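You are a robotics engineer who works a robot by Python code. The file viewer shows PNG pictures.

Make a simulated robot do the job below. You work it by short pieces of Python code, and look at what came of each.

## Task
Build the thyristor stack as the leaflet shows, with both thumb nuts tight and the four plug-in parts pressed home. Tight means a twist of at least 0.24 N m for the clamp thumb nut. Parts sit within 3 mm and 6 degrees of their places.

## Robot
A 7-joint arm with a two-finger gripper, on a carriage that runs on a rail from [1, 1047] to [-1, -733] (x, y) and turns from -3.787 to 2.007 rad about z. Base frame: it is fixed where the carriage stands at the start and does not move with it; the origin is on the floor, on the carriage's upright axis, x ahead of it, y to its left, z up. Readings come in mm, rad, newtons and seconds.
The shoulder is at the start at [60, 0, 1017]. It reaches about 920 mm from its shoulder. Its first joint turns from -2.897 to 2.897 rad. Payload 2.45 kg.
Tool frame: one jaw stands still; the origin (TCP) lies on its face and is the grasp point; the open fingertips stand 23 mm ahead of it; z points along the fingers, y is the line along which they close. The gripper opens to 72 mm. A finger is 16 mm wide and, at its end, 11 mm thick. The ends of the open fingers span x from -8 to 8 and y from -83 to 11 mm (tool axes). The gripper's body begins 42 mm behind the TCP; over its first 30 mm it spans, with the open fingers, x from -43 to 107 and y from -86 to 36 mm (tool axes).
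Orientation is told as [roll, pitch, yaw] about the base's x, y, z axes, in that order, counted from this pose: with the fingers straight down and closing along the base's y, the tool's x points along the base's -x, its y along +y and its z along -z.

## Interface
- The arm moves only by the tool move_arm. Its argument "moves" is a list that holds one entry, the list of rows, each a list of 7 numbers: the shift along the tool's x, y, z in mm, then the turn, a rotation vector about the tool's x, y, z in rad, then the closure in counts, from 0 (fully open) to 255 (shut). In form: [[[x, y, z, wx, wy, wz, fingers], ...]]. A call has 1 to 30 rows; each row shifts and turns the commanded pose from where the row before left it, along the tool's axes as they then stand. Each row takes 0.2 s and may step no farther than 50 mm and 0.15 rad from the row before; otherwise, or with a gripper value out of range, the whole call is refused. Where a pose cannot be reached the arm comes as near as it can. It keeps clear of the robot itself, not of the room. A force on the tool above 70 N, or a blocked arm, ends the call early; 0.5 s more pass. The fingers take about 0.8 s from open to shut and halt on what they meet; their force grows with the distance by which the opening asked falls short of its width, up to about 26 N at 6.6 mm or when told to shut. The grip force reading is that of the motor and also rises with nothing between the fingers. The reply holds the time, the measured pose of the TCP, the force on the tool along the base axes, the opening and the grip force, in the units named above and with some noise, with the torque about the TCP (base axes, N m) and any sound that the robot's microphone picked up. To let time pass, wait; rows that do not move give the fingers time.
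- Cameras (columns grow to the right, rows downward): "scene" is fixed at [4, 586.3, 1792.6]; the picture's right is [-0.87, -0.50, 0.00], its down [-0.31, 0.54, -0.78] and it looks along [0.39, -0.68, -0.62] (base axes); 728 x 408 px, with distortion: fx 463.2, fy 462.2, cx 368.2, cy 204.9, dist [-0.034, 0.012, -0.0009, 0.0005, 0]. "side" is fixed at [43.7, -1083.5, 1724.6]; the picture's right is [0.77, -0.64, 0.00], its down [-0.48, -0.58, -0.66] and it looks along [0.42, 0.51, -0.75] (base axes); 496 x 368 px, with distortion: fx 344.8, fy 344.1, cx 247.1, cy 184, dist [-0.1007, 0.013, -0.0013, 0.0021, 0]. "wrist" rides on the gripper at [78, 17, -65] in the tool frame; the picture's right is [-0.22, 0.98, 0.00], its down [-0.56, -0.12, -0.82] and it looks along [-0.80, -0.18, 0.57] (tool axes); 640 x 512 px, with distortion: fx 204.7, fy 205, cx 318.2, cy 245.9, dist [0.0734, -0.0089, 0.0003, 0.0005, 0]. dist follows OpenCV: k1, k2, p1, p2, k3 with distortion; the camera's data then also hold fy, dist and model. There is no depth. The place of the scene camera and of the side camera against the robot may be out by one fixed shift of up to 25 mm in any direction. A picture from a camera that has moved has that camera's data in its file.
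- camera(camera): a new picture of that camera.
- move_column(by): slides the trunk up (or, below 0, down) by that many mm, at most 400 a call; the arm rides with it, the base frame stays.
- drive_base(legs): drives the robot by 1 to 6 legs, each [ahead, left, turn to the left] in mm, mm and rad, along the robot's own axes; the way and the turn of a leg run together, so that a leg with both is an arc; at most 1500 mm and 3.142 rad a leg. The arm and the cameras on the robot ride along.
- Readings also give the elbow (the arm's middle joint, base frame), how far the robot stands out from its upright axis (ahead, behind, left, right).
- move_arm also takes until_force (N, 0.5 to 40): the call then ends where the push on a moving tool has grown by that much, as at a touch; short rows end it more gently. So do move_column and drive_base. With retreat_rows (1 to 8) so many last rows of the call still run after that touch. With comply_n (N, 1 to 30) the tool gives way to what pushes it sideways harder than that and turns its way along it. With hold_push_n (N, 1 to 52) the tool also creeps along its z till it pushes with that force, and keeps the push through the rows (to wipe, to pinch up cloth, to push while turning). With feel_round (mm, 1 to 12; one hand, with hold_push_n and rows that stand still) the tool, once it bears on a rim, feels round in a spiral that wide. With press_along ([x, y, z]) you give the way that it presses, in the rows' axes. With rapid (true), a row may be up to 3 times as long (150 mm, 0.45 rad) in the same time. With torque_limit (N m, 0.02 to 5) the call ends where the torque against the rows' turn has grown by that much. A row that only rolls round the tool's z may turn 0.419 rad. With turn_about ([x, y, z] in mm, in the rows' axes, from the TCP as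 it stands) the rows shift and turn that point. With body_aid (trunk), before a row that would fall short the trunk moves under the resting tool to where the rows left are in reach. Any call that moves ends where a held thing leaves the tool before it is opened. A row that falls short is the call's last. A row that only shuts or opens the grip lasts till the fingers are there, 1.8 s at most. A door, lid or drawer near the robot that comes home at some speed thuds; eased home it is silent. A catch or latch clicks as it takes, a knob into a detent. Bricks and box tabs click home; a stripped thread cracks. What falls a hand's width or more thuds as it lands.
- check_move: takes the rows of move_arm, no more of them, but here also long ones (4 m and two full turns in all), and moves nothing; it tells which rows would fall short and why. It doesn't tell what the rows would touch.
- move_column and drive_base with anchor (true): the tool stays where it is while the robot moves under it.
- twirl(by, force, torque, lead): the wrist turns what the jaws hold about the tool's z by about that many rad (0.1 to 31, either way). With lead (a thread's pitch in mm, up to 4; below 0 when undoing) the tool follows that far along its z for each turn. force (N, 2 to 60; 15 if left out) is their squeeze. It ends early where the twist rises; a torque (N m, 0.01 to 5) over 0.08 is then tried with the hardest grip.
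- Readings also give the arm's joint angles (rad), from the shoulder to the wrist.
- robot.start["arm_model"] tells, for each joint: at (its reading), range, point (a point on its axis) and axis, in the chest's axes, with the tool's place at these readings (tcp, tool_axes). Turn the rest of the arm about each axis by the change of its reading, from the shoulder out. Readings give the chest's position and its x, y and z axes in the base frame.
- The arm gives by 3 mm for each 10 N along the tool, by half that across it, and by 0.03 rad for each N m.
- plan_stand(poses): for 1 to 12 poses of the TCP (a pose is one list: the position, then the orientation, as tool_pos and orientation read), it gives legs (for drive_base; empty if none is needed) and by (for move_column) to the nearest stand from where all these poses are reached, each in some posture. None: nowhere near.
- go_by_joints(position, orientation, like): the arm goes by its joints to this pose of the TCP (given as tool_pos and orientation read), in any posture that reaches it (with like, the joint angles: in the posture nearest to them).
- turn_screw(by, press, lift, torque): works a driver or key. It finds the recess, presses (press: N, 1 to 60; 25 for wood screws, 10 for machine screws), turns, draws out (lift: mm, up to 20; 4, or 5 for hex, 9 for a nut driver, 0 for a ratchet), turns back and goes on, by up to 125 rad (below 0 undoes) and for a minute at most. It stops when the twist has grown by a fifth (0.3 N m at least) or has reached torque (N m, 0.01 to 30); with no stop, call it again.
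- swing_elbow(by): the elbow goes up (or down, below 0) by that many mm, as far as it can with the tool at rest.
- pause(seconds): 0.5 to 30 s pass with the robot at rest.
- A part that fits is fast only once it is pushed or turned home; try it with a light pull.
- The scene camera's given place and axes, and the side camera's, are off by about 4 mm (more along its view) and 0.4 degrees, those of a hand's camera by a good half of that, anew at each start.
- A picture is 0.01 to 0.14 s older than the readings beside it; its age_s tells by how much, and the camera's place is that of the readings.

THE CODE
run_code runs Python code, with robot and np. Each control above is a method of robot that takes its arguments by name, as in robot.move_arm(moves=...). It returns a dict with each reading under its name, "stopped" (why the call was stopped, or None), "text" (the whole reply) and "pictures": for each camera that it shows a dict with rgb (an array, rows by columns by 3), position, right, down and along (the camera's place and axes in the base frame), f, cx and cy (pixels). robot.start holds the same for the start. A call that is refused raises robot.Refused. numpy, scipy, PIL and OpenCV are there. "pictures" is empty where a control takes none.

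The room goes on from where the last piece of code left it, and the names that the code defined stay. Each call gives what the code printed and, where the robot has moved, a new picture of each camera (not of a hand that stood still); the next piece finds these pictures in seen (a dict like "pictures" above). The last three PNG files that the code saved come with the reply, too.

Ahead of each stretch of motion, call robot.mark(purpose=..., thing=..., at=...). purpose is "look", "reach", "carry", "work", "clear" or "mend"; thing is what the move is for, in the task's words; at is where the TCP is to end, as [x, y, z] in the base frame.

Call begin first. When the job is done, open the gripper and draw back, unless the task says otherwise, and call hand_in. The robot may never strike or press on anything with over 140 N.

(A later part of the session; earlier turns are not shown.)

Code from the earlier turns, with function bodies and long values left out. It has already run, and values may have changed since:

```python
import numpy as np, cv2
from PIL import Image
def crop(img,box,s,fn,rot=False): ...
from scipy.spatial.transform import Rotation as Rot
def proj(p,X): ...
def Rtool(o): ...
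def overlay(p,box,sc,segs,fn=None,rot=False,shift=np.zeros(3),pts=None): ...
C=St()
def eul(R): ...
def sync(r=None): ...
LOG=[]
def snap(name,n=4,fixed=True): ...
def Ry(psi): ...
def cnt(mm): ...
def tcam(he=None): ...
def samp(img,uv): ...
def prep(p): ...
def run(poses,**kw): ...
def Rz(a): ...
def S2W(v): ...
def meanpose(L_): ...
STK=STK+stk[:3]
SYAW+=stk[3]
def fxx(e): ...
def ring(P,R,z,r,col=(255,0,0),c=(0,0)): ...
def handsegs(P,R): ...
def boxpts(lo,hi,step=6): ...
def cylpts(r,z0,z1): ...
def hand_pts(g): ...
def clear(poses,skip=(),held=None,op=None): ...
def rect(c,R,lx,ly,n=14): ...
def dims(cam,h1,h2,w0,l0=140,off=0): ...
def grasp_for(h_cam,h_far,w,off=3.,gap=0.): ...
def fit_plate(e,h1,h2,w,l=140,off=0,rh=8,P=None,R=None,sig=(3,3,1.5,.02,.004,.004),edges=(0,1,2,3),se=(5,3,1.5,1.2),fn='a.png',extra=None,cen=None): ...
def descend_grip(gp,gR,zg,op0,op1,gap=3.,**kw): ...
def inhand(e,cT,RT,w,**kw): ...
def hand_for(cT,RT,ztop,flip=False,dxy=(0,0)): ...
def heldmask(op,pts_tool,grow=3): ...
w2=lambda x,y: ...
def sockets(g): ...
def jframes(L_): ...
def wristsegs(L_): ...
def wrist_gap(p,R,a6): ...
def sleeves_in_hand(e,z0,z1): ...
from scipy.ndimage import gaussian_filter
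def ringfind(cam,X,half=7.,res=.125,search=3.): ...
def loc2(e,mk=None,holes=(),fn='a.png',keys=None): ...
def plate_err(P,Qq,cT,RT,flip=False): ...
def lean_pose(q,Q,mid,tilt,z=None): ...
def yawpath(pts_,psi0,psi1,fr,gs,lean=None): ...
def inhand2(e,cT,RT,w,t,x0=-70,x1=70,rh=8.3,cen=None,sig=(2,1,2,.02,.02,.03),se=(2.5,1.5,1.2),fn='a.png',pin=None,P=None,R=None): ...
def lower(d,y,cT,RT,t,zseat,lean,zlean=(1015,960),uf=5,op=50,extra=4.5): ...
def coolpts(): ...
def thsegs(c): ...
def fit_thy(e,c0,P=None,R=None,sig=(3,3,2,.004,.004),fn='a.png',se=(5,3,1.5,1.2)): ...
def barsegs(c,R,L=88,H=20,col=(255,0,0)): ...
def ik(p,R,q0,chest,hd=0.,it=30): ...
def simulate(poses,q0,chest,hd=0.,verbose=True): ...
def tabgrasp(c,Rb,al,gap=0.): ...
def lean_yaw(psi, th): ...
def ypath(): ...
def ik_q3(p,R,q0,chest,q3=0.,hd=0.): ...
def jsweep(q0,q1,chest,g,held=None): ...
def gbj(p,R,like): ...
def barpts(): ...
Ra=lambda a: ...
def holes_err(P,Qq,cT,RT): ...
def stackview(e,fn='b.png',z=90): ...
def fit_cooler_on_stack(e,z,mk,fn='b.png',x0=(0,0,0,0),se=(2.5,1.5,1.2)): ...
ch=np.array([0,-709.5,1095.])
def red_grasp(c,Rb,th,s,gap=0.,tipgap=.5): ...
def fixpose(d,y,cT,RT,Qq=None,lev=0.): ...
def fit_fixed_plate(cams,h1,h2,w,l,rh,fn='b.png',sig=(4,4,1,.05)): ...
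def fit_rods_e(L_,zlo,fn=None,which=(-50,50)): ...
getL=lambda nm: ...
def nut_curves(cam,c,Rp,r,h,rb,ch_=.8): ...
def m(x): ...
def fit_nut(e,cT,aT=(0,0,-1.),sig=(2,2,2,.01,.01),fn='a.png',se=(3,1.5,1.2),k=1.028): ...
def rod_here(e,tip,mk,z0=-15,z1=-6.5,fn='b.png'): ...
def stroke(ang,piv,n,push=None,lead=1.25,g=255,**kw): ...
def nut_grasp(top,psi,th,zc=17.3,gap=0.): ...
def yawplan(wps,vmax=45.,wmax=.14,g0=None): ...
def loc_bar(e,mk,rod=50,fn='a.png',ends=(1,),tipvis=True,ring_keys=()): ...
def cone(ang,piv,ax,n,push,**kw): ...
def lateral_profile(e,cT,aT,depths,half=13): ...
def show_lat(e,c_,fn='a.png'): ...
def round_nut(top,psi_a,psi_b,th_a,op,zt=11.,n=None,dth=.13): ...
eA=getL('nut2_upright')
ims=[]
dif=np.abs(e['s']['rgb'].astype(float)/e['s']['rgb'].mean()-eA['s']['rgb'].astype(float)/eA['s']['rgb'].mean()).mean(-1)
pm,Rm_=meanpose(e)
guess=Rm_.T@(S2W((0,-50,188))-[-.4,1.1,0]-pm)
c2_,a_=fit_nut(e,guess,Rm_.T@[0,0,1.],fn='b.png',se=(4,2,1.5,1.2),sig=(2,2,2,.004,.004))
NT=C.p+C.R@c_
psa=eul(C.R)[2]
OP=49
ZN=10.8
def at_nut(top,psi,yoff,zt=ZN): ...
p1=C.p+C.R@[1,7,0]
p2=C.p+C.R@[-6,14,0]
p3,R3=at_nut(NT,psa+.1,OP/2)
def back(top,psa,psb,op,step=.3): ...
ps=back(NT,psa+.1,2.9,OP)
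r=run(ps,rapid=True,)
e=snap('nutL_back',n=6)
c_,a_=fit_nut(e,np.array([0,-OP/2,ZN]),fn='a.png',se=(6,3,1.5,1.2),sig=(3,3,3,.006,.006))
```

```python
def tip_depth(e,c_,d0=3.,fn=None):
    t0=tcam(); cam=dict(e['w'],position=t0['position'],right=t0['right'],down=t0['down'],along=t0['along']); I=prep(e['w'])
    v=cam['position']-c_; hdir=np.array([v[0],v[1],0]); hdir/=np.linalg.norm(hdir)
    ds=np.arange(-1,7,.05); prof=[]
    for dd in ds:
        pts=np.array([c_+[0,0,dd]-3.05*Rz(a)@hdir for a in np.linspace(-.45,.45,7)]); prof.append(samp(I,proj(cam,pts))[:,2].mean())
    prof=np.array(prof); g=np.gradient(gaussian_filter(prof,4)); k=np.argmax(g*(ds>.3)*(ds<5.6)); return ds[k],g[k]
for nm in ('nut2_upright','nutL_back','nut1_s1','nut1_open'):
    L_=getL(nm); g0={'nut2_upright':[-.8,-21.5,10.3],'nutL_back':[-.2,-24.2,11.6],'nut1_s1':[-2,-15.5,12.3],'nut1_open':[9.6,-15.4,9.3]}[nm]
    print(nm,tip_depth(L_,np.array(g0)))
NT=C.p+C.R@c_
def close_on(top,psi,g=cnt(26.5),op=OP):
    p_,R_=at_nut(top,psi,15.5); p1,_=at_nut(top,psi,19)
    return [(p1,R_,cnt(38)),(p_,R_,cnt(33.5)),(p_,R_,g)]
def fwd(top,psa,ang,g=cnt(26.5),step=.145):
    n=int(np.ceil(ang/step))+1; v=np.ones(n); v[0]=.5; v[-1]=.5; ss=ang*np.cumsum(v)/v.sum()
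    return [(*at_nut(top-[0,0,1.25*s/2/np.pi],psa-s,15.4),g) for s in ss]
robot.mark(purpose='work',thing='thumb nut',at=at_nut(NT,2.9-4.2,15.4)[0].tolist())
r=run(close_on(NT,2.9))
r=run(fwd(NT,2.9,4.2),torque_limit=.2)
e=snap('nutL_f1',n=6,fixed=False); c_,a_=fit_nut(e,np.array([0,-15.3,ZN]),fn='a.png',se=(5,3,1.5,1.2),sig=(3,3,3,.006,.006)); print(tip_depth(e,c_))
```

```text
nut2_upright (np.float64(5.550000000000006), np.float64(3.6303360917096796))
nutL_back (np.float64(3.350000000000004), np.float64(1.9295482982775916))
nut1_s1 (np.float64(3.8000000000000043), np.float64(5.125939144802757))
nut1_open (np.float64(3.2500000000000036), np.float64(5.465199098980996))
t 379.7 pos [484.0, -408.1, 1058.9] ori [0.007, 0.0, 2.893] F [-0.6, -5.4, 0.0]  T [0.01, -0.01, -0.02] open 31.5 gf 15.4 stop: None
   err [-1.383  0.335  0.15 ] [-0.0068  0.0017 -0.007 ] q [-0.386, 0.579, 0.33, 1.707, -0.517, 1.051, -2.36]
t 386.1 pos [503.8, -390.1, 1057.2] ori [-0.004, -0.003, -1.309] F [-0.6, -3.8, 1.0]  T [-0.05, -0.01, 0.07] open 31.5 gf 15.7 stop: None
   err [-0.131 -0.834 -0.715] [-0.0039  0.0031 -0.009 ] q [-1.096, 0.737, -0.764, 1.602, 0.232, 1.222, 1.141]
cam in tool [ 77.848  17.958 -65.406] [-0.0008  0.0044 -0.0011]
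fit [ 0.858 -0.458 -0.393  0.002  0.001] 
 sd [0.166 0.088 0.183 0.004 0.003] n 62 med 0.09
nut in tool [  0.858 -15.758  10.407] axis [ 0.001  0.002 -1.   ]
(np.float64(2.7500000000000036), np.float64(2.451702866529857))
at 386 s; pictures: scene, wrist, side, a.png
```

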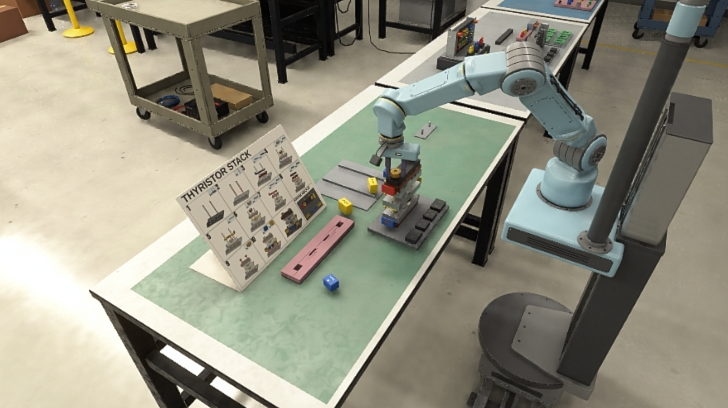

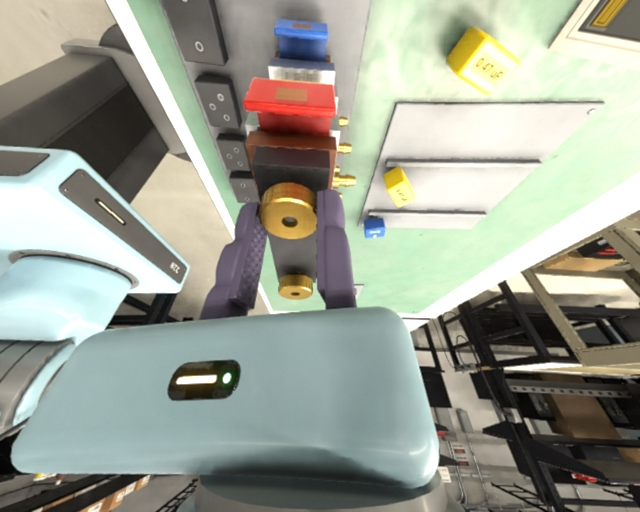

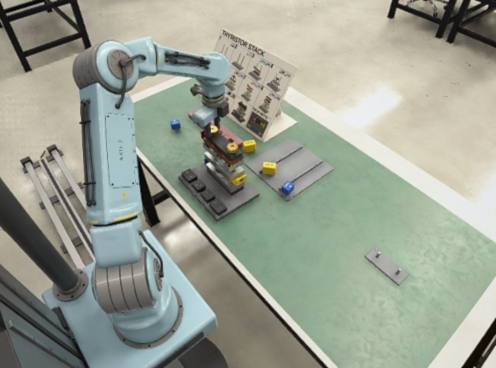

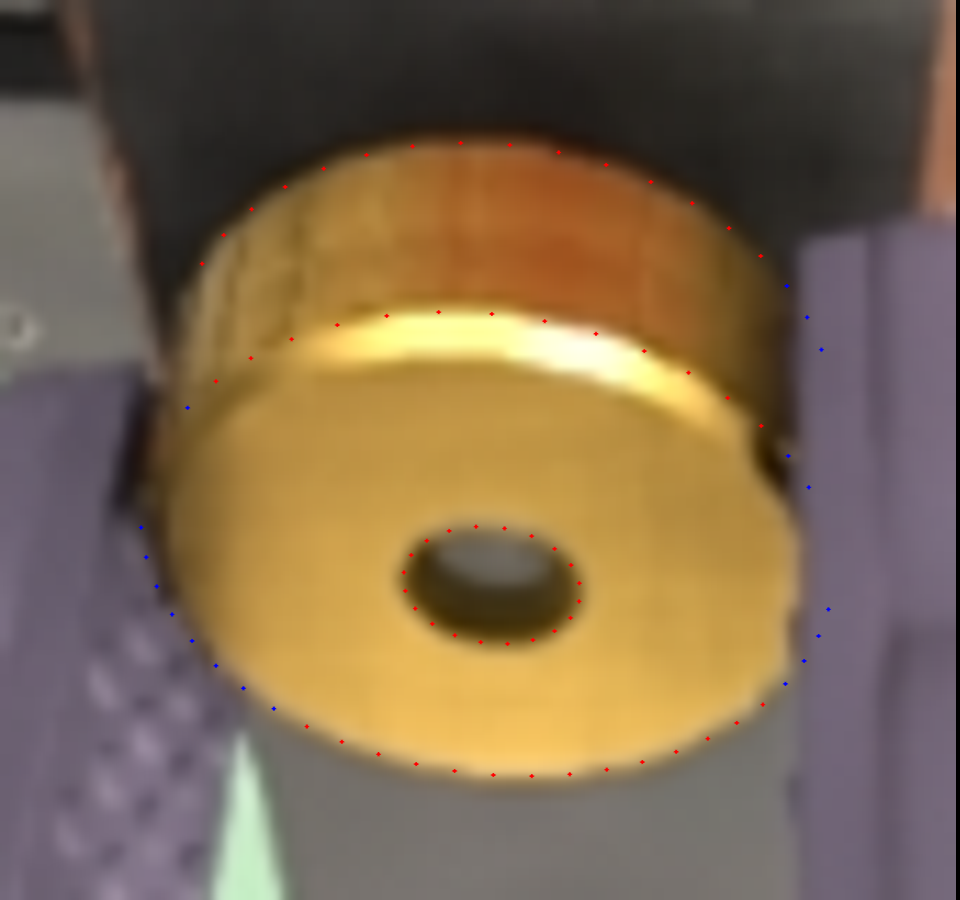

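```python
def axis_torque(r,y=None):
    R_=Rtool(r['orientation']); F=np.array(r.get('mean force',r['contact_force'])); T=np.array(r['torque']); rr=R_@[0,-(r['opening']/2 if y is None else y),0]/1000
    return (T-np.cross(rr,F))[2]
def cycle(NT,ps_end,ps_start=2.9,ang=4.2,op=46,tl=.2,g=cnt(26.5)):
    ps=[(C.p.copy(),C.R.copy(),cnt(38)),(*at_nut(NT,ps_end,19.5),cnt(op))]+back(NT,ps_end,ps_start,op)[:-1]
    ps+=[(*at_nut(NT,ps_start,20),cnt(40)),(*at_nut(NT,ps_start,15.7),cnt(35)),(*at_nut(NT,ps_start,15.7),g)]
    r=run(ps,rapid=True); assert not r['stopped']; F1=np.array(r['contact_force'])
    r=run([(p_+R_[:,1]*.25,R_,g) for p_,R_,g_ in fwd(NT,ps_start,ang)],torque_limit=tl); F2=np.array(r['contact_force'])
    e=snap('nut_f',n=6,fixed=False); c_,a_=fit_nut(e,np.array([0,-15.5,ZN]),fn='a.png',se=(4,2,1.2),sig=(3,3,3,.006,.006)); td=tip_depth(e,c_); print('TIP',td,'axis torque',round(axis_torque(r),3))
    NT=NT+np.r_[(F1+F2)[:2]*.5*.1,-1.25*ang/2/np.pi]
    return NT,r,td[0]
NT=NT+[-.1,-.65,-.83]
for i in range(2):
    robot.mark(purpose='work',thing='thumb nut',at=at_nut(NT,2.9-4.2,15.4)[0].tolist())
    NT,r,td=cycle(NT,-1.3)
    if r['stopped']: break
```

```text
t 391.5 pos [485.3, -407.7, 1058.6] ori [0.003, 0.005, 2.895] F [2.2, 2.4, -0.1]  T [0.04, 0.0, -0.04] open 31.5 gf 15.0 stop: None
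   err [0.064 1.579 0.68 ] [-0.0041 -0.0041 -0.005 ] q [-0.374, 0.578, 0.346, 1.712, -0.529, 1.045, -2.347]
t 397.9 pos [504.0, -389.1, 1058.3] ori [0.0, -0.003, -1.309] F [-2.7, 0.5, 0.2]  T [-0.01, -0.02, 0.05] open 31.5 gf 15.3 stop: None
   err [-0.071  0.749  1.215] [-0.0029 -0.0008 -0.009 ] q [-1.096, 0.737, -0.763, 1.602, 0.23, 1.22, 1.143]
cam in tool [ 77.915  17.202 -64.834] [ 0.0007  0.0045 -0.0019]
fit [ 0.303 -0.271  0.636  0.001  0.002] 
 sd [0.171 0.09  0.19  0.005 0.004] n 60 med 0.12
nut in tool [  0.303 -15.771  11.436] axis [ 0.002  0.001 -1.   ]
TIP (np.float64(1.7500000000000027), np.float64(3.8233322307065976)) axis torque 0.069
t 403.0 pos [484.6, -409.1, 1059.4] ori [0.003, 0.002, 2.896] F [1.3, 3.8, 0.1]  T [-0.01, 0.02, -0.03] open 31.5 gf 14.7 stop: None
   err [-0.611  0.034  2.315] [-0.0034 -0.0012 -0.004 ] q [-0.386, 0.576, 0.325, 1.71, -0.511, 1.044, -2.365]
t 409.4 pos [504.6, -389.8, 1058.3] ori [-0.004, -0.008, -1.313] F [-4.4, -2.5, -0.2]  T [-0.03, 0.05, 0.08] open 31.5 gf 14.7 stop: None
   err [ 0.554 -0.096  2.051] [-0.0088  0.0018 -0.013 ] q [-1.096, 0.74, -0.766, 1.6, 0.227, 1.225, 1.145]
cam in tool [ 77.936  18.358 -64.199] [-0.0001  0.0037 -0.0033]
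fit [ 1.227 -0.249  1.846  0.002 -0.004] 
 sd [0.165 0.089 0.19  0.005 0.004] n 61 med 0.13
nut in tool [  1.227 -15.749  12.646] axis [-0.004  0.002 -1.   ]
TIP (np.float64(0.9500000000000017), np.float64(4.961447246460573)) axis torque 0.06
at 409 s; pictures: scene, wrist, side, a.png
```

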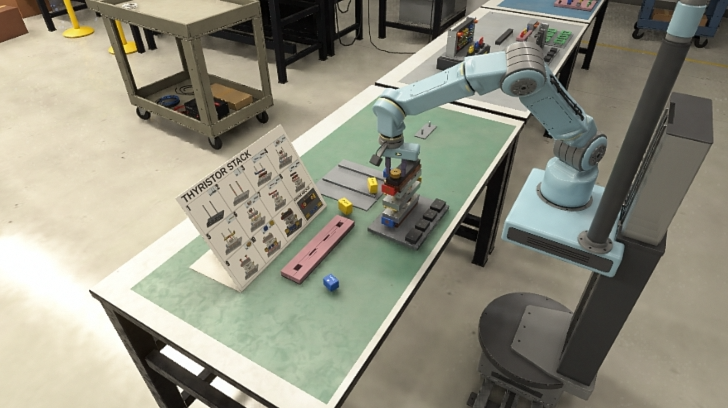

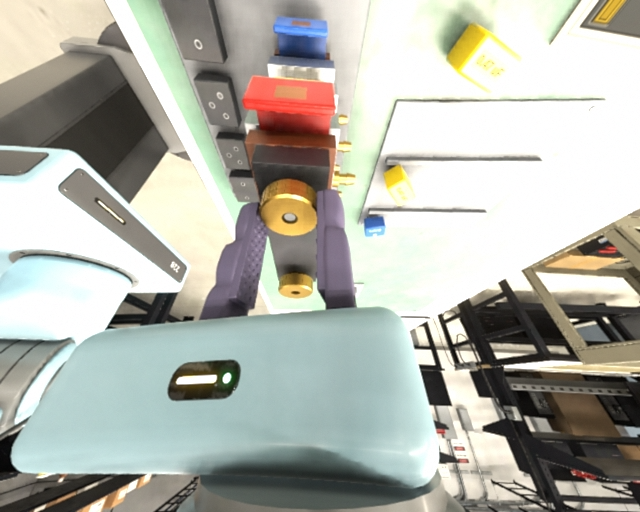

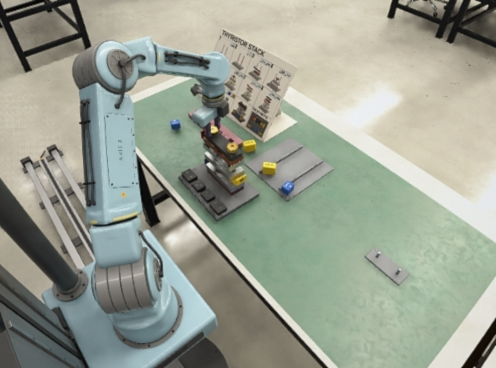

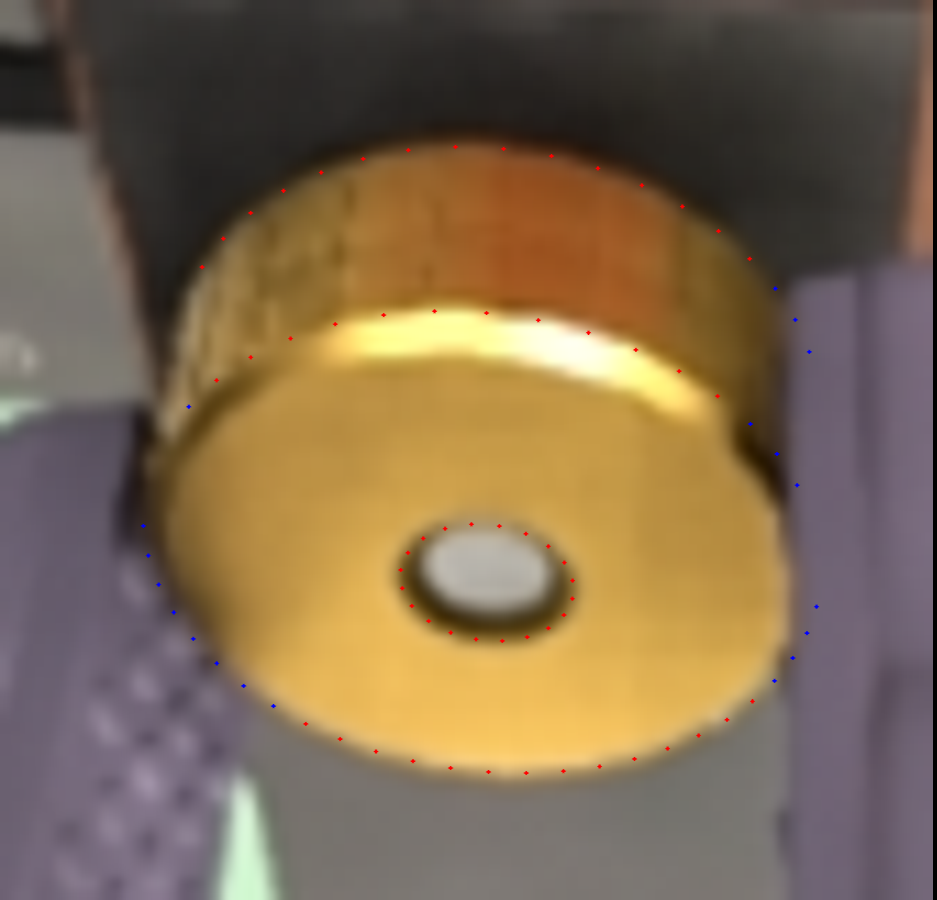

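```python
NT=NT+[-.3,0,-1.6]
robot.mark(purpose='work',thing='thumb nut',at=at_nut(NT,2.9-4.2,15.4)[0].tolist())
NT,r,td=cycle(NT,-1.3,tl=.15)
eA,eB=LOG[-2],LOG[-1]
Image.fromarray(np.hstack([np.array(Image.fromarray(l['w']['rgb']).crop((230,60,370,310)).resize((630,1125),Image.LANCZOS)) for l in (eA,eB)])).save('b.png')
```

```text
t 415.2 pos [485.2, -409.1, 1058.5] ori [0.001, 0.003, 2.891] F [-0.6, 1.7, -0.3]  T [-0.08, 0.03, -0.01] open 31.5 gf 15.2 stop: None
   err [ 0.444 -0.031  3.851] [-0.0017 -0.0027 -0.009 ] q [-0.372, 0.581, 0.344, 1.71, -0.522, 1.042, -2.351]
t 422.4 pos [504.1, -388.8, 1056.1] ori [-0.005, -0.002, -1.312] F [-5.8, 1.5, 0.9]  T [0.07, 0.07, -0.05] open 30.4 gf 13.7 stop: None
   err [0.509 0.839 2.286] [-0.0032  0.0043 -0.012 ] q [-1.082, 0.735, -0.74, 1.6, 0.218, 1.215, 1.161]
cam in tool [ 77.875  17.218 -66.043] [-0.0012  0.0028 -0.0023]
fit [-0.727  0.141  1.037  0.002 -0.002] 
 sd [0.181 0.097 0.201 0.005 0.004] n 59 med 0.12
nut in tool [ -0.727 -15.359  11.837] axis [-0.002  0.002 -1.   ]
TIP (np.float64(0.3500000000000012), np.float64(6.018440154507154)) axis torque -0.005
at 422 s; pictures: scene, wrist, side, a.png, b.png
```

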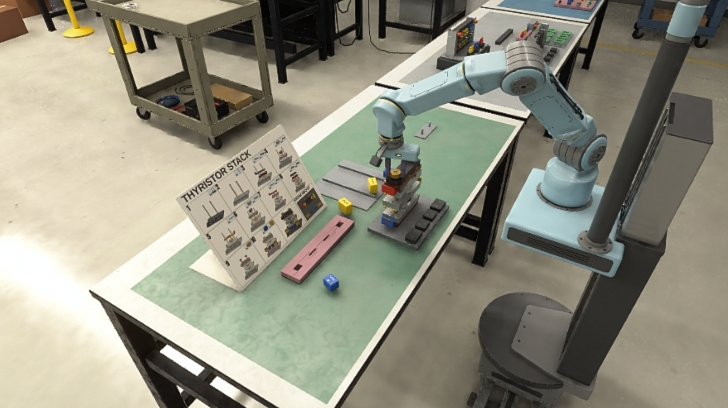

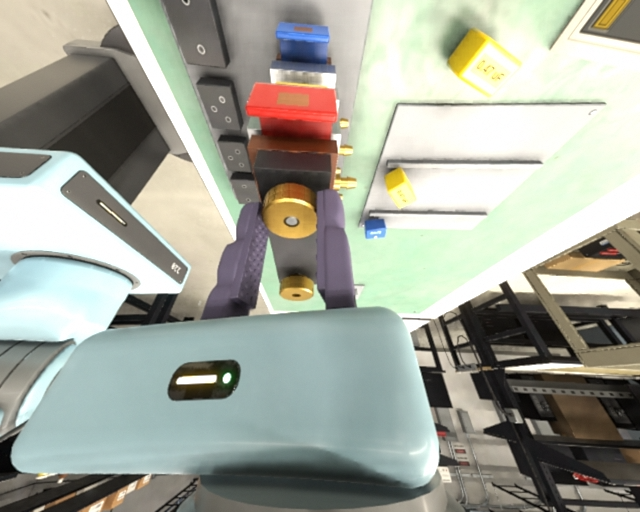

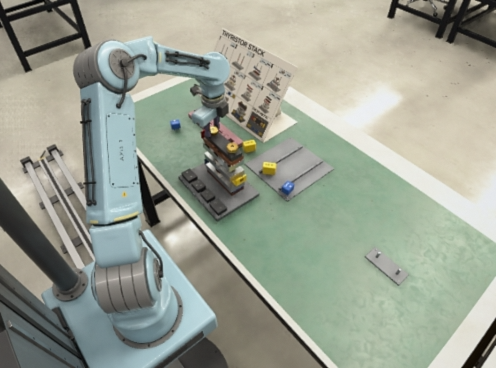

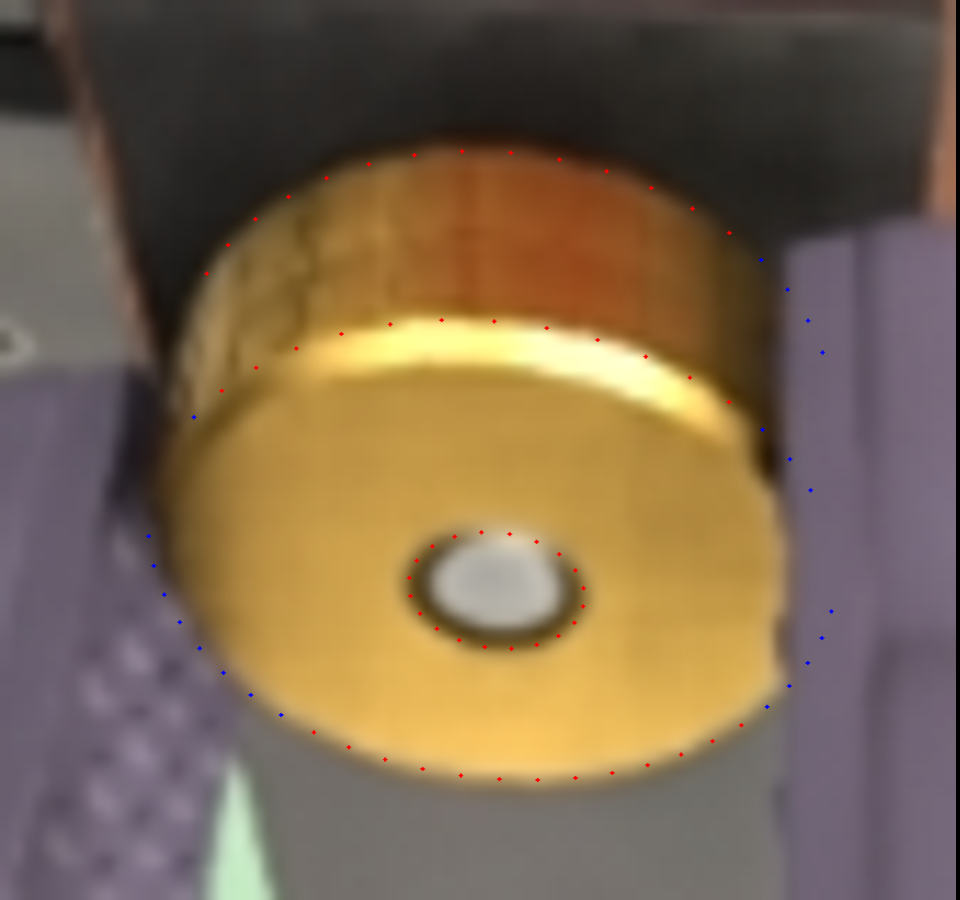

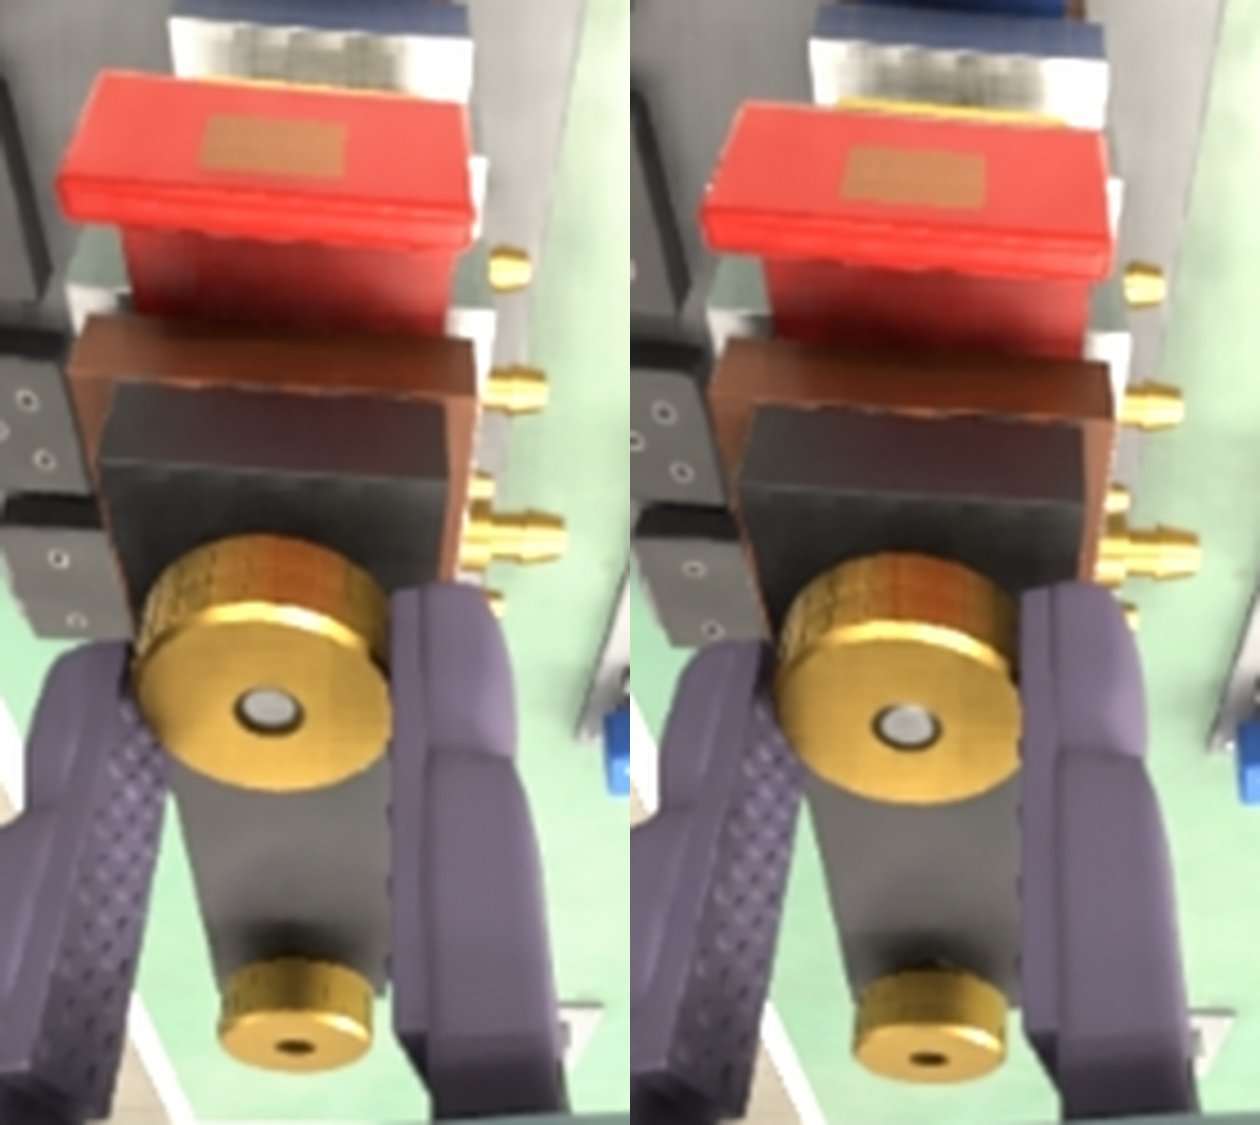

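```python
C.p=C.p+[1.0,.4,2.3]; C.R=Rot.from_rotvec([-.003,.001,-.009]).as_matrix()@C.R
NL=C.p+C.R@np.array([-.7,-15.3,11.8])+[-.6,.15,0]; NR=NL+Rz(SYAW)@[0,-100,0]+[0,0,3.0]; print(NL-STK,NR-STK)
psa=eul(C.R)[2]; OP=46; PS=2.75
ps=[(C.p.copy(),C.R.copy(),cnt(38)),(*at_nut(NL,psa,19.5),cnt(OP)),(*at_nut(NL+[0,0,10],psa+.08,OP/2),cnt(OP))]
n=15; u=np.arange(1,n+1)/n; s=u*u*(3-2*u)
for ui,si in zip(u,s):
    zz=np.interp(ui,[0,.13,.25,.75,.87,1],[10,23,27,27,22,7]); tt=np.clip((ui-.1)/.72,0,1); tt=tt*tt*(3-2*tt)
    ps.append((*at_nut(NL+(NR-NL)*tt+[0,0,zz],psa+.08+(PS-.08-psa-.08)*ui,OP/2),cnt(OP)))
ps.append((*at_nut(NR,PS,OP/2),cnt(OP)))
clear(ps); simulate(ps,C.last['joint angles'],ch)
robot.mark(purpose='reach',thing='thumb nut',at=ps[-1][0].tolist())
r=run(ps,rapid=True)
e=snap('nutR_back',n=6); c_,a_=fit_nut(e,np.array([0,-OP/2,ZN]),fn='a.png',se=(6,3,1.5,1.2),sig=(3,3,3,.006,.006)); print(tip_depth(e,c_))
```

```text
[  3.139  48.68  184.186] [  1.406 -51.305 187.186]
clear: [(('fixed', 'rod'), 13.8), (('moving', 'rod'), 16.5), (('body', 'rod'), 51.4), (('box', 'rod'), 59.5), (('flange', 'rod'), 86.0)]
q end [-0.243  0.453  0.25   1.927 -0.394  0.908 -2.41 ] min [-1.087  0.395 -0.739  1.545 -0.394  0.908 -2.41 ] max [-0.243  0.741  0.25   1.927  0.222  1.238  1.161] err 0.0001 arm-rod 130.2 end 133.5
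t 427.2 pos [478.9, -515.0, 1058.9] ori [0.001, 0.0, 2.748] F [0.6, 0.4, -0.3]  T [0.0, 0.01, -0.01] open 45.5 gf 0.1 stop: None
   err [0.029 0.004 0.758] [-0.0009  0.0004 -0.002 ] q [-0.244, 0.452, 0.237, 1.923, -0.389, 0.915, -2.423]
cam in tool [ 78.403  16.775 -65.983] [-0.0019  0.0021 -0.0033]
fit [-2.286 -0.183  0.862  0.003  0.001] 
 sd [0.158 0.086 0.166 0.004 0.004] n 75 med 0.12
nut in tool [ -2.286 -23.183  11.662] axis [ 0.001  0.003 -1.   ]
(np.float64(3.150000000000004), np.float64(3.2664731890161924))
at 427 s; pictures: scene, wrist, side, a.png
```

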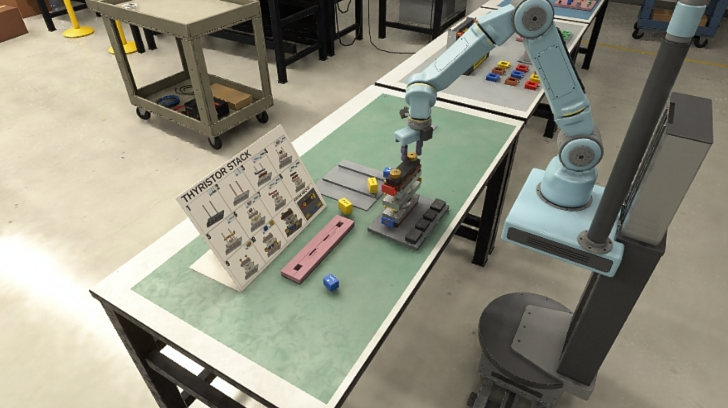

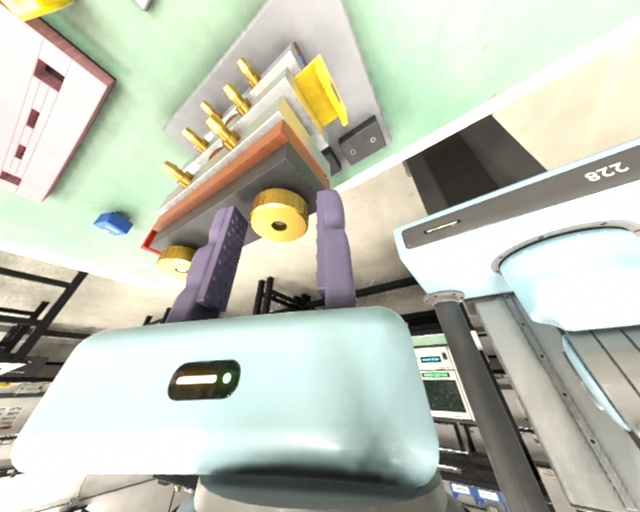

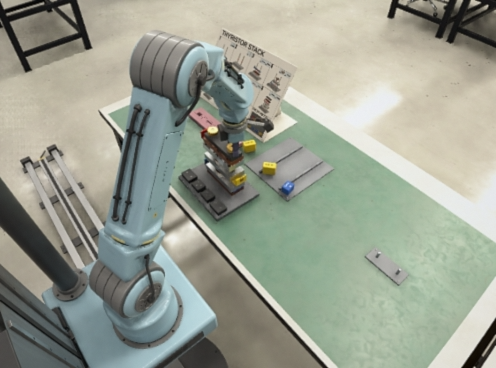

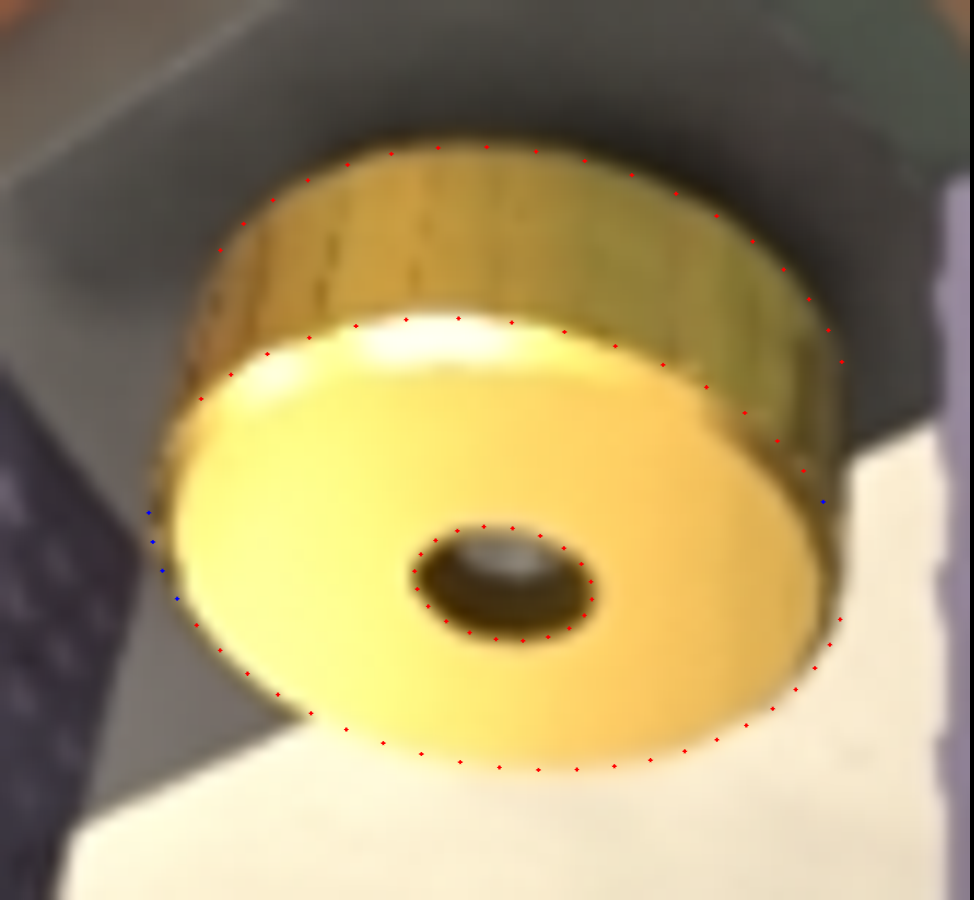

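```python
def after(r,e=None):
    e=snap('nut_f',n=6,fixed=False); c_,a_=fit_nut(e,np.array([0,-15.5,ZN]),fn='a.png',se=(4,2,1.2),sig=(3,3,3,.006,.006)); td=tip_depth(e,c_); print('TIP',td,'axis torque',round(axis_torque(r),3))
    F=np.array(r['contact_force']); return C.p+C.R@c_+np.r_[F[:2]*.15,0],td[0]
def regrip(NT,ps_end,ps_start,op=46,g=cnt(26.5)):
    ps=[(C.p.copy(),C.R.copy(),cnt(38)),(*at_nut(NT,ps_end,19.5),cnt(op))]+back(NT,ps_end,ps_start,op)[:-1]
    ps+=[(*at_nut(NT,ps_start,20),cnt(40)),(*at_nut(NT,ps_start,15.6),cnt(35)),(*at_nut(NT,ps_start,15.6),g)]
    r=run(ps,rapid=True); assert not r['stopped']; return r
NT=C.p+C.R@c_
robot.mark(purpose='work',thing='thumb nut',at=at_nut(NT,PS-4.2,15.4)[0].tolist())
r=run(close_on(NT,PS))
for i in range(3):
    if i: r=regrip(NT,PS-4.2,PS)
    r=run(fwd(NT,PS,4.2),torque_limit=.18)
    NT2,td=after(r); NT=np.r_[(NT[:2]+NT2[:2])/2,NT2[2]]; print(NT-STK)
    if r['stopped']: break
```

```text
t 428.6 pos [480.8, -508.4, 1058.4] ori [0.001, 0.0, 2.747] F [1.3, 0.1, -0.3]  T [0.01, 0.01, 0.0] open 30.9 gf 14.8 stop: None
   err [ 1.109 -1.369  1.119] [-0.0009  0.0004 -0.003 ] q [-0.26, 0.461, 0.239, 1.911, -0.393, 0.918, -2.403]
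t 434.9 pos [501.7, -490.2, 1057.8] ori [0.001, 0.002, -1.453] F [1.5, 1.9, 0.4]  T [0.01, -0.01, 0.0] open 30.4 gf 14.7 stop: None
   err [0.806 0.648 1.355] [ 0.0021 -0.0008 -0.003 ] q [-1.035, 0.651, -0.848, 1.824, 0.302, 1.103, 1.077]
cam in tool [ 76.822  19.11  -64.227] [-0.0022  0.0033 -0.005 ]
fit [ 0.072  0.103 -0.384  0.002  0.002] 
 sd [0.174 0.091 0.189 0.005 0.004] n 57 med 0.09
nut in tool [  0.072 -15.397  10.416] axis [ 0.002  0.002 -1.   ]
TIP (np.float64(2.150000000000003), np.float64(3.606886983213119)) axis torque 0.026
[ -0.527 -50.085 185.873]
t 439.6 pos [481.3, -508.0, 1058.1] ori [-0.001, 0.008, 2.752] F [2.1, 3.8, -0.2]  T [-0.05, 0.05, -0.03] open 30.4 gf 15.4 stop: None
   err [ 1.538 -1.055  1.27 ] [-0.0021 -0.0078  0.002 ] q [-0.258, 0.459, 0.241, 1.915, -0.398, 0.909, -2.398]
t 445.9 pos [502.2, -491.3, 1058.3] ori [-0.003, 0.003, -1.453] F [0.6, 1.3, 0.1]  T [0.02, -0.04, 0.01] open 30.4 gf 15.0 stop: None
   err [ 1.196 -0.63   2.306] [ 0.0026  0.0033 -0.003 ] q [-1.038, 0.651, -0.853, 1.817, 0.297, 1.117, 1.077]
cam in tool [ 78.324  16.097 -65.914] [-0.0027  0.0028 -0.0006]
fit [-0.308  0.016  1.651  0.002  0.002] 
 sd [0.178 0.094 0.199 0.005 0.004] n 59 med 0.13
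nut in tool [ -0.308 -15.484  12.451] axis [ 0.002  0.002 -1.   ]
TIP (np.float64(1.3500000000000023), np.float64(5.0025279633184425)) axis torque 0.029
[ -0.505 -50.146 183.386]
t 450.6 pos [480.5, -507.6, 1057.9] ori [-0.003, 0.002, 2.749] F [0.1, 3.6, 0.2]  T [-0.01, 0.03, 0.05] open 30.4 gf 15.4 stop: None
   err [ 0.716 -0.595  3.557] [ 0.002 -0.003 -0.001] q [-0.234, 0.463, 0.271, 1.915, -0.412, 0.913, -2.384]
t 457.0 pos [502.2, -491.4, 1056.8] ori [0.005, 0.004, -1.454] F [1.0, 3.7, 0.7]  T [-0.01, -0.01, -0.05] open 30.4 gf 15.7 stop: None
   err [ 1.174 -0.67   3.293] [ 0.0046 -0.0045 -0.004 ] q [-1.035, 0.653, -0.852, 1.822, 0.305, 1.105, 1.073]
cam in tool [ 76.833  15.352 -65.317] [ 0.0018  0.0029 -0.0021]
fit [0.276 0.114 0.886 0.003 0.003] 
 sd [0.179 0.096 0.203 0.005 0.004] n 59 med 0.15
nut in tool [  0.276 -15.386  11.686] axis [ 0.003  0.003 -1.   ]
TIP (np.float64(0.4500000000000013), np.float64(5.991770127975293)) axis torque 0.004
[ -0.44  -49.73  181.664]
at 457 s; pictures: scene, wrist, side, a.png
```

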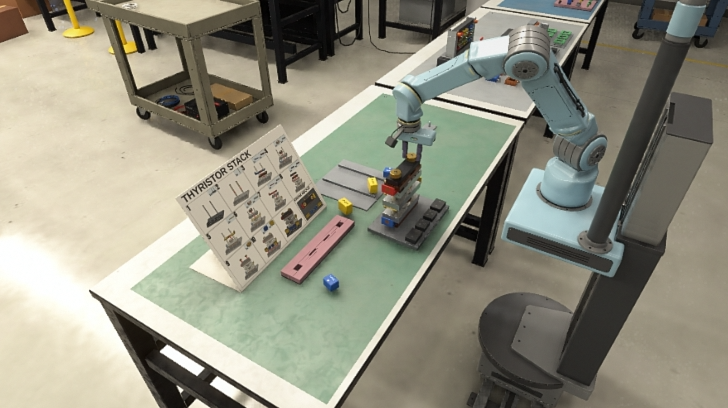

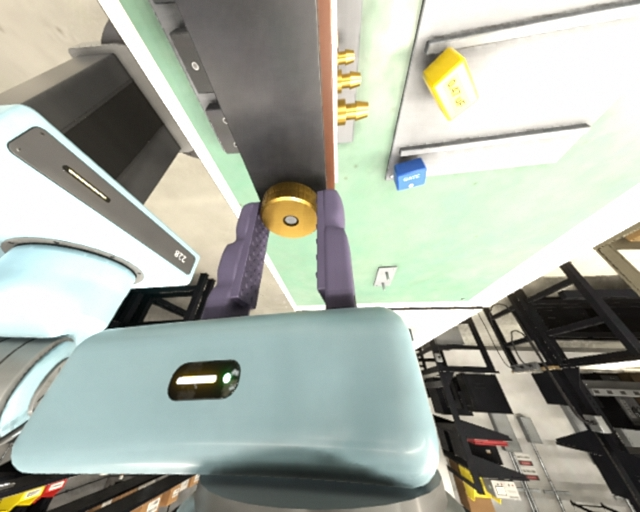

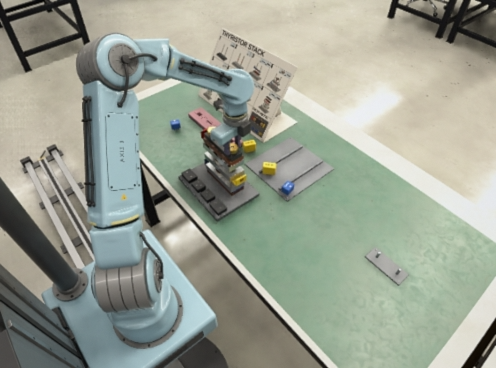

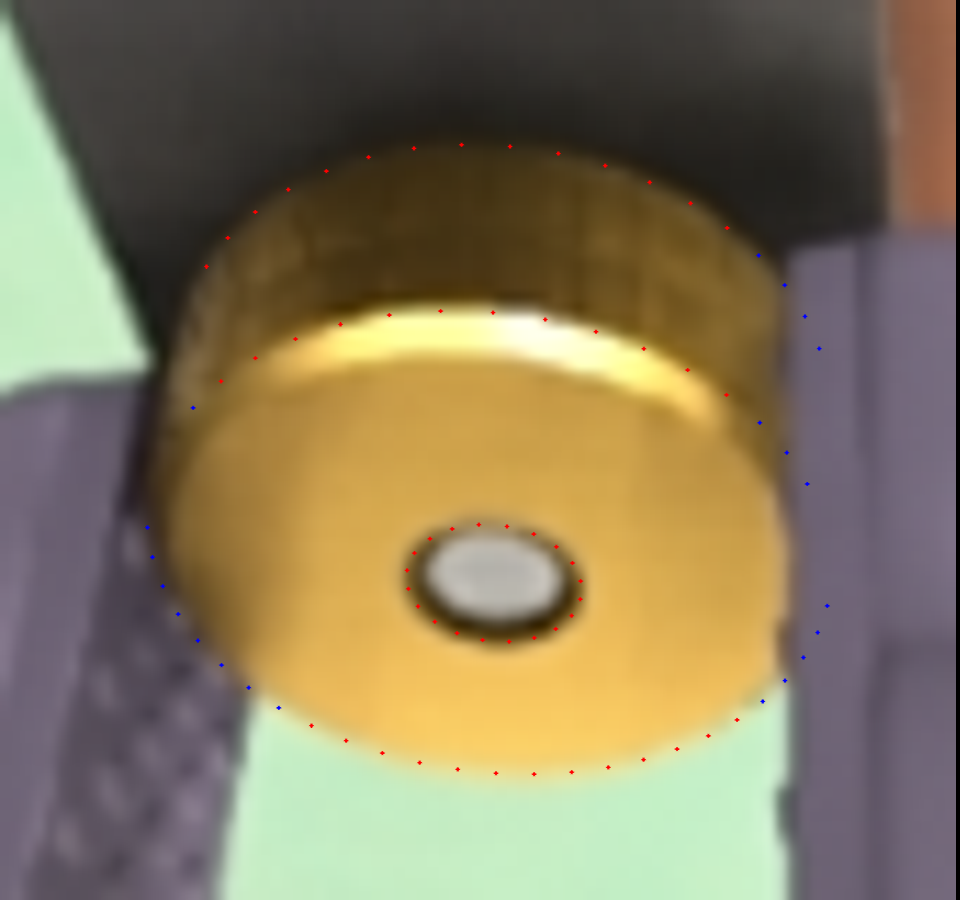

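```python
r=regrip(NT,PS-4.2,PS)
r=run(fwd(NT,PS,4.2),torque_limit=.18)
NT2,td=after(r); print(r['stopped'],eul(C.R))
```

```text
t 461.7 pos [481.5, -507.7, 1055.9] ori [0.001, 0.003, 2.747] F [4.3, 5.2, 0.1]  T [0.01, 0.03, 0.01] open 30.9 gf 15.5 stop: None
   err [ 1.651 -1.11   3.279] [-0.0021 -0.0024 -0.003 ] q [-0.251, 0.464, 0.25, 1.916, -0.4, 0.908, -2.395]
t 469.1 pos [502.1, -491.4, 1055.6] ori [0.002, 0.0, -1.458] F [0.8, 4.6, 0.6]  T [0.02, -0.1, -0.03] open 30.1 gf 15.8 stop: None
   err [ 1.009 -1.085  3.815] [ 0.0002 -0.002  -0.008 ] q [-1.045, 0.661, -0.866, 1.822, 0.312, 1.11, 1.07]
cam in tool [ 76.934  17.498 -63.865] [ 0.0022  0.001  -0.002 ]
fit [-0.336  0.028  0.382  0.002 -0.001] 
 sd [0.189 0.1   0.208 0.005 0.004] n 58 med 0.15
nut in tool [ -0.336 -15.472  11.182] axis [-0.001  0.002 -1.   ]
TIP (np.float64(0.30000000000000115), np.float64(3.9993929761563862)) axis torque 0.037
None [ 0.    0.   -1.45]
at 469 s; pictures: scene, wrist, side, a.png
```

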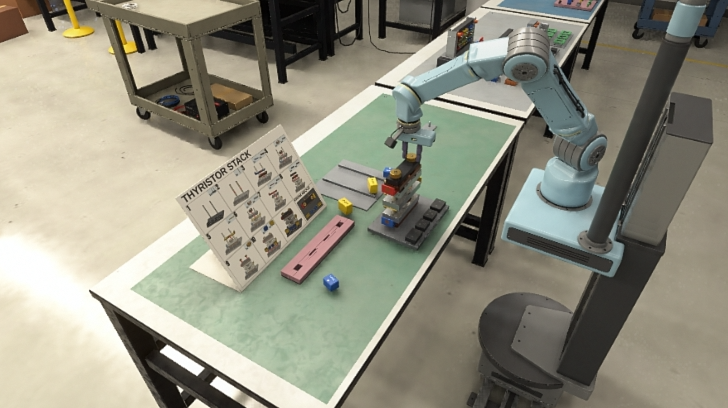

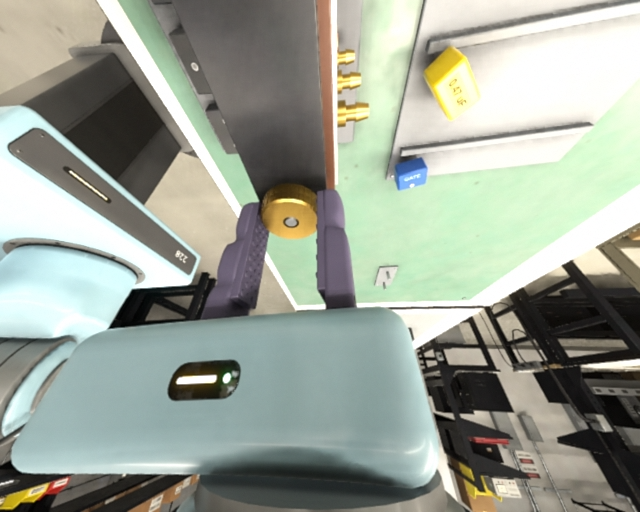

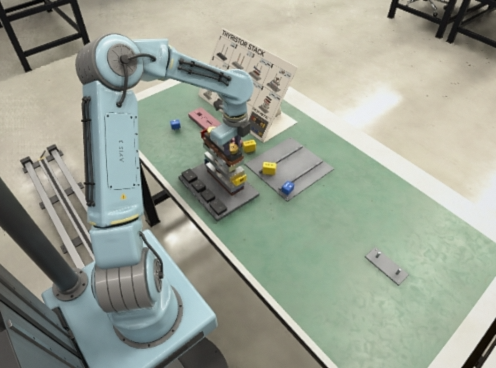

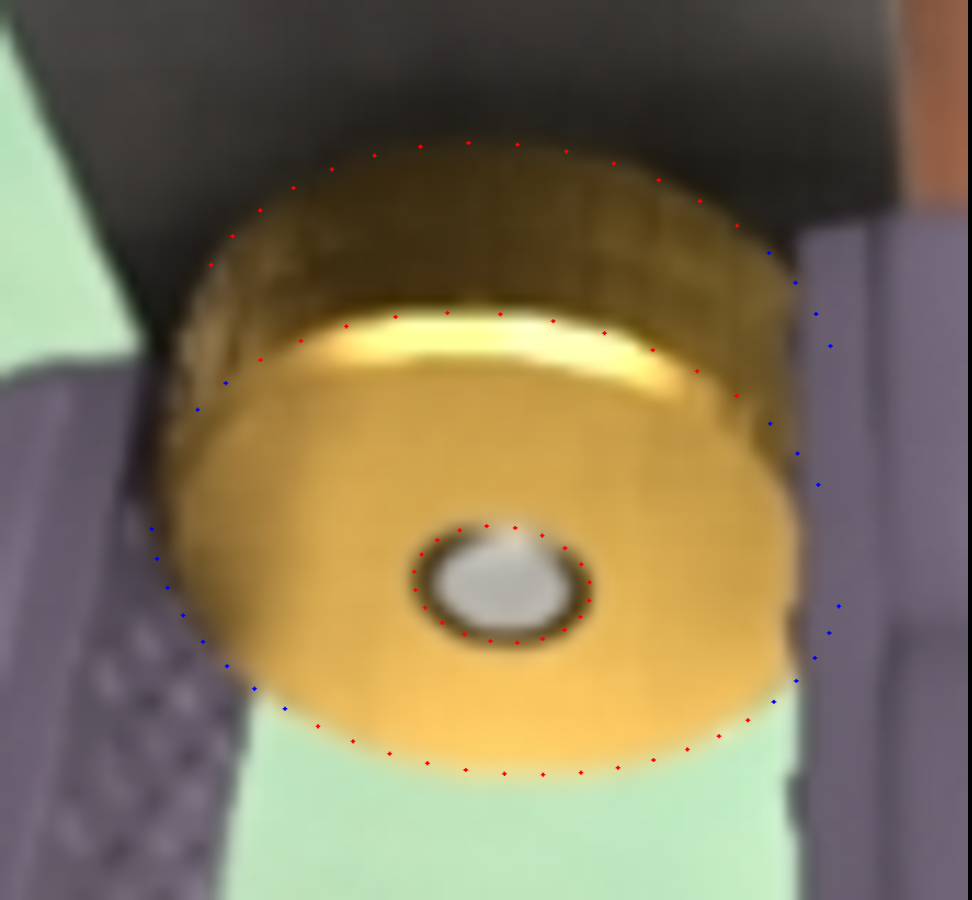

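```python
def tip_depth(e,c_,lo=-2.5,hi=5.6):
    t0=tcam(); cam=dict(e['w'],position=t0['position'],right=t0['right'],down=t0['down'],along=t0['along']); I=prep(e['w'])
    v=cam['position']-c_; hdir=np.array([v[0],v[1],0]); hdir/=np.linalg.norm(hdir)
    ds=np.arange(-4,7,.05); prof=[]
    for dd in ds:
        pts=np.array([c_+[0,0,dd]-3.05*Rz(a)@hdir for a in np.linspace(-.45,.45,7)]); prof.append(samp(I,proj(cam,pts))[:,2].mean())
    prof=np.array(prof); g=np.gradient(gaussian_filter(prof,4)); k=np.argmax(g*(ds>lo)*(ds<hi)); return round(ds[k],2),round(g[k],1)
print(tip_depth(LOG[-1],np.array([-.336,-15.472,11.182])))
NT=np.r_[NT[:2]+[.35,.7],NT2[2]]
r=regrip(NT,PS-4.2,PS)
r=run(fwd(NT,PS,4.2),torque_limit=.18)
NT2,td=after(r); print(r['stopped'],eul(C.R))
```

```text
(np.float64(-0.1), np.float64(5.7))
t 474.2 pos [480.6, -508.1, 1056.2] ori [-0.001, 0.009, 2.747] F [3.3, 3.0, -0.3]  T [0.13, -0.13, -0.08] open 30.9 gf 15.5 stop: None
   err [ 0.401 -2.21   4.797] [-0.0025 -0.0087 -0.003 ] q [-0.243, 0.464, 0.26, 1.916, -0.41, 0.904, -2.384]
t 484.3 pos [503.3, -492.6, 1055.5] ori [0.004, -0.003, -1.347] F [-0.7, 0.0, 0.6]  T [-0.03, 0.02, -0.06] open 31.0 gf 17.3 stop: stopped in row 30: the torque grew by the amount asked; the commanded pose is now the measured one
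   >> ['']
   cmd now [ 503.3 -492.6 1055.5]
cam in tool [ 78.278  17.304 -65.766] [ 0.0002  0.0021 -0.0022]
fit [-5.291 -2.986  7.829  0.     0.003] 
 sd [0.255 0.118 0.275 0.005 0.004] n 58 med 0.38
nut in tool [ -5.291 -18.486  18.629] axis [ 0.003  0.    -1.   ]
TIP (np.float64(-0.3), np.float64(3.4)) axis torque -0.058
stopped in row 30: the torque grew by the amount asked; the commanded pose is now the measured one [ 0.004 -0.003 -1.347]
at 484 s; pictures: scene, wrist, side, a.png
```

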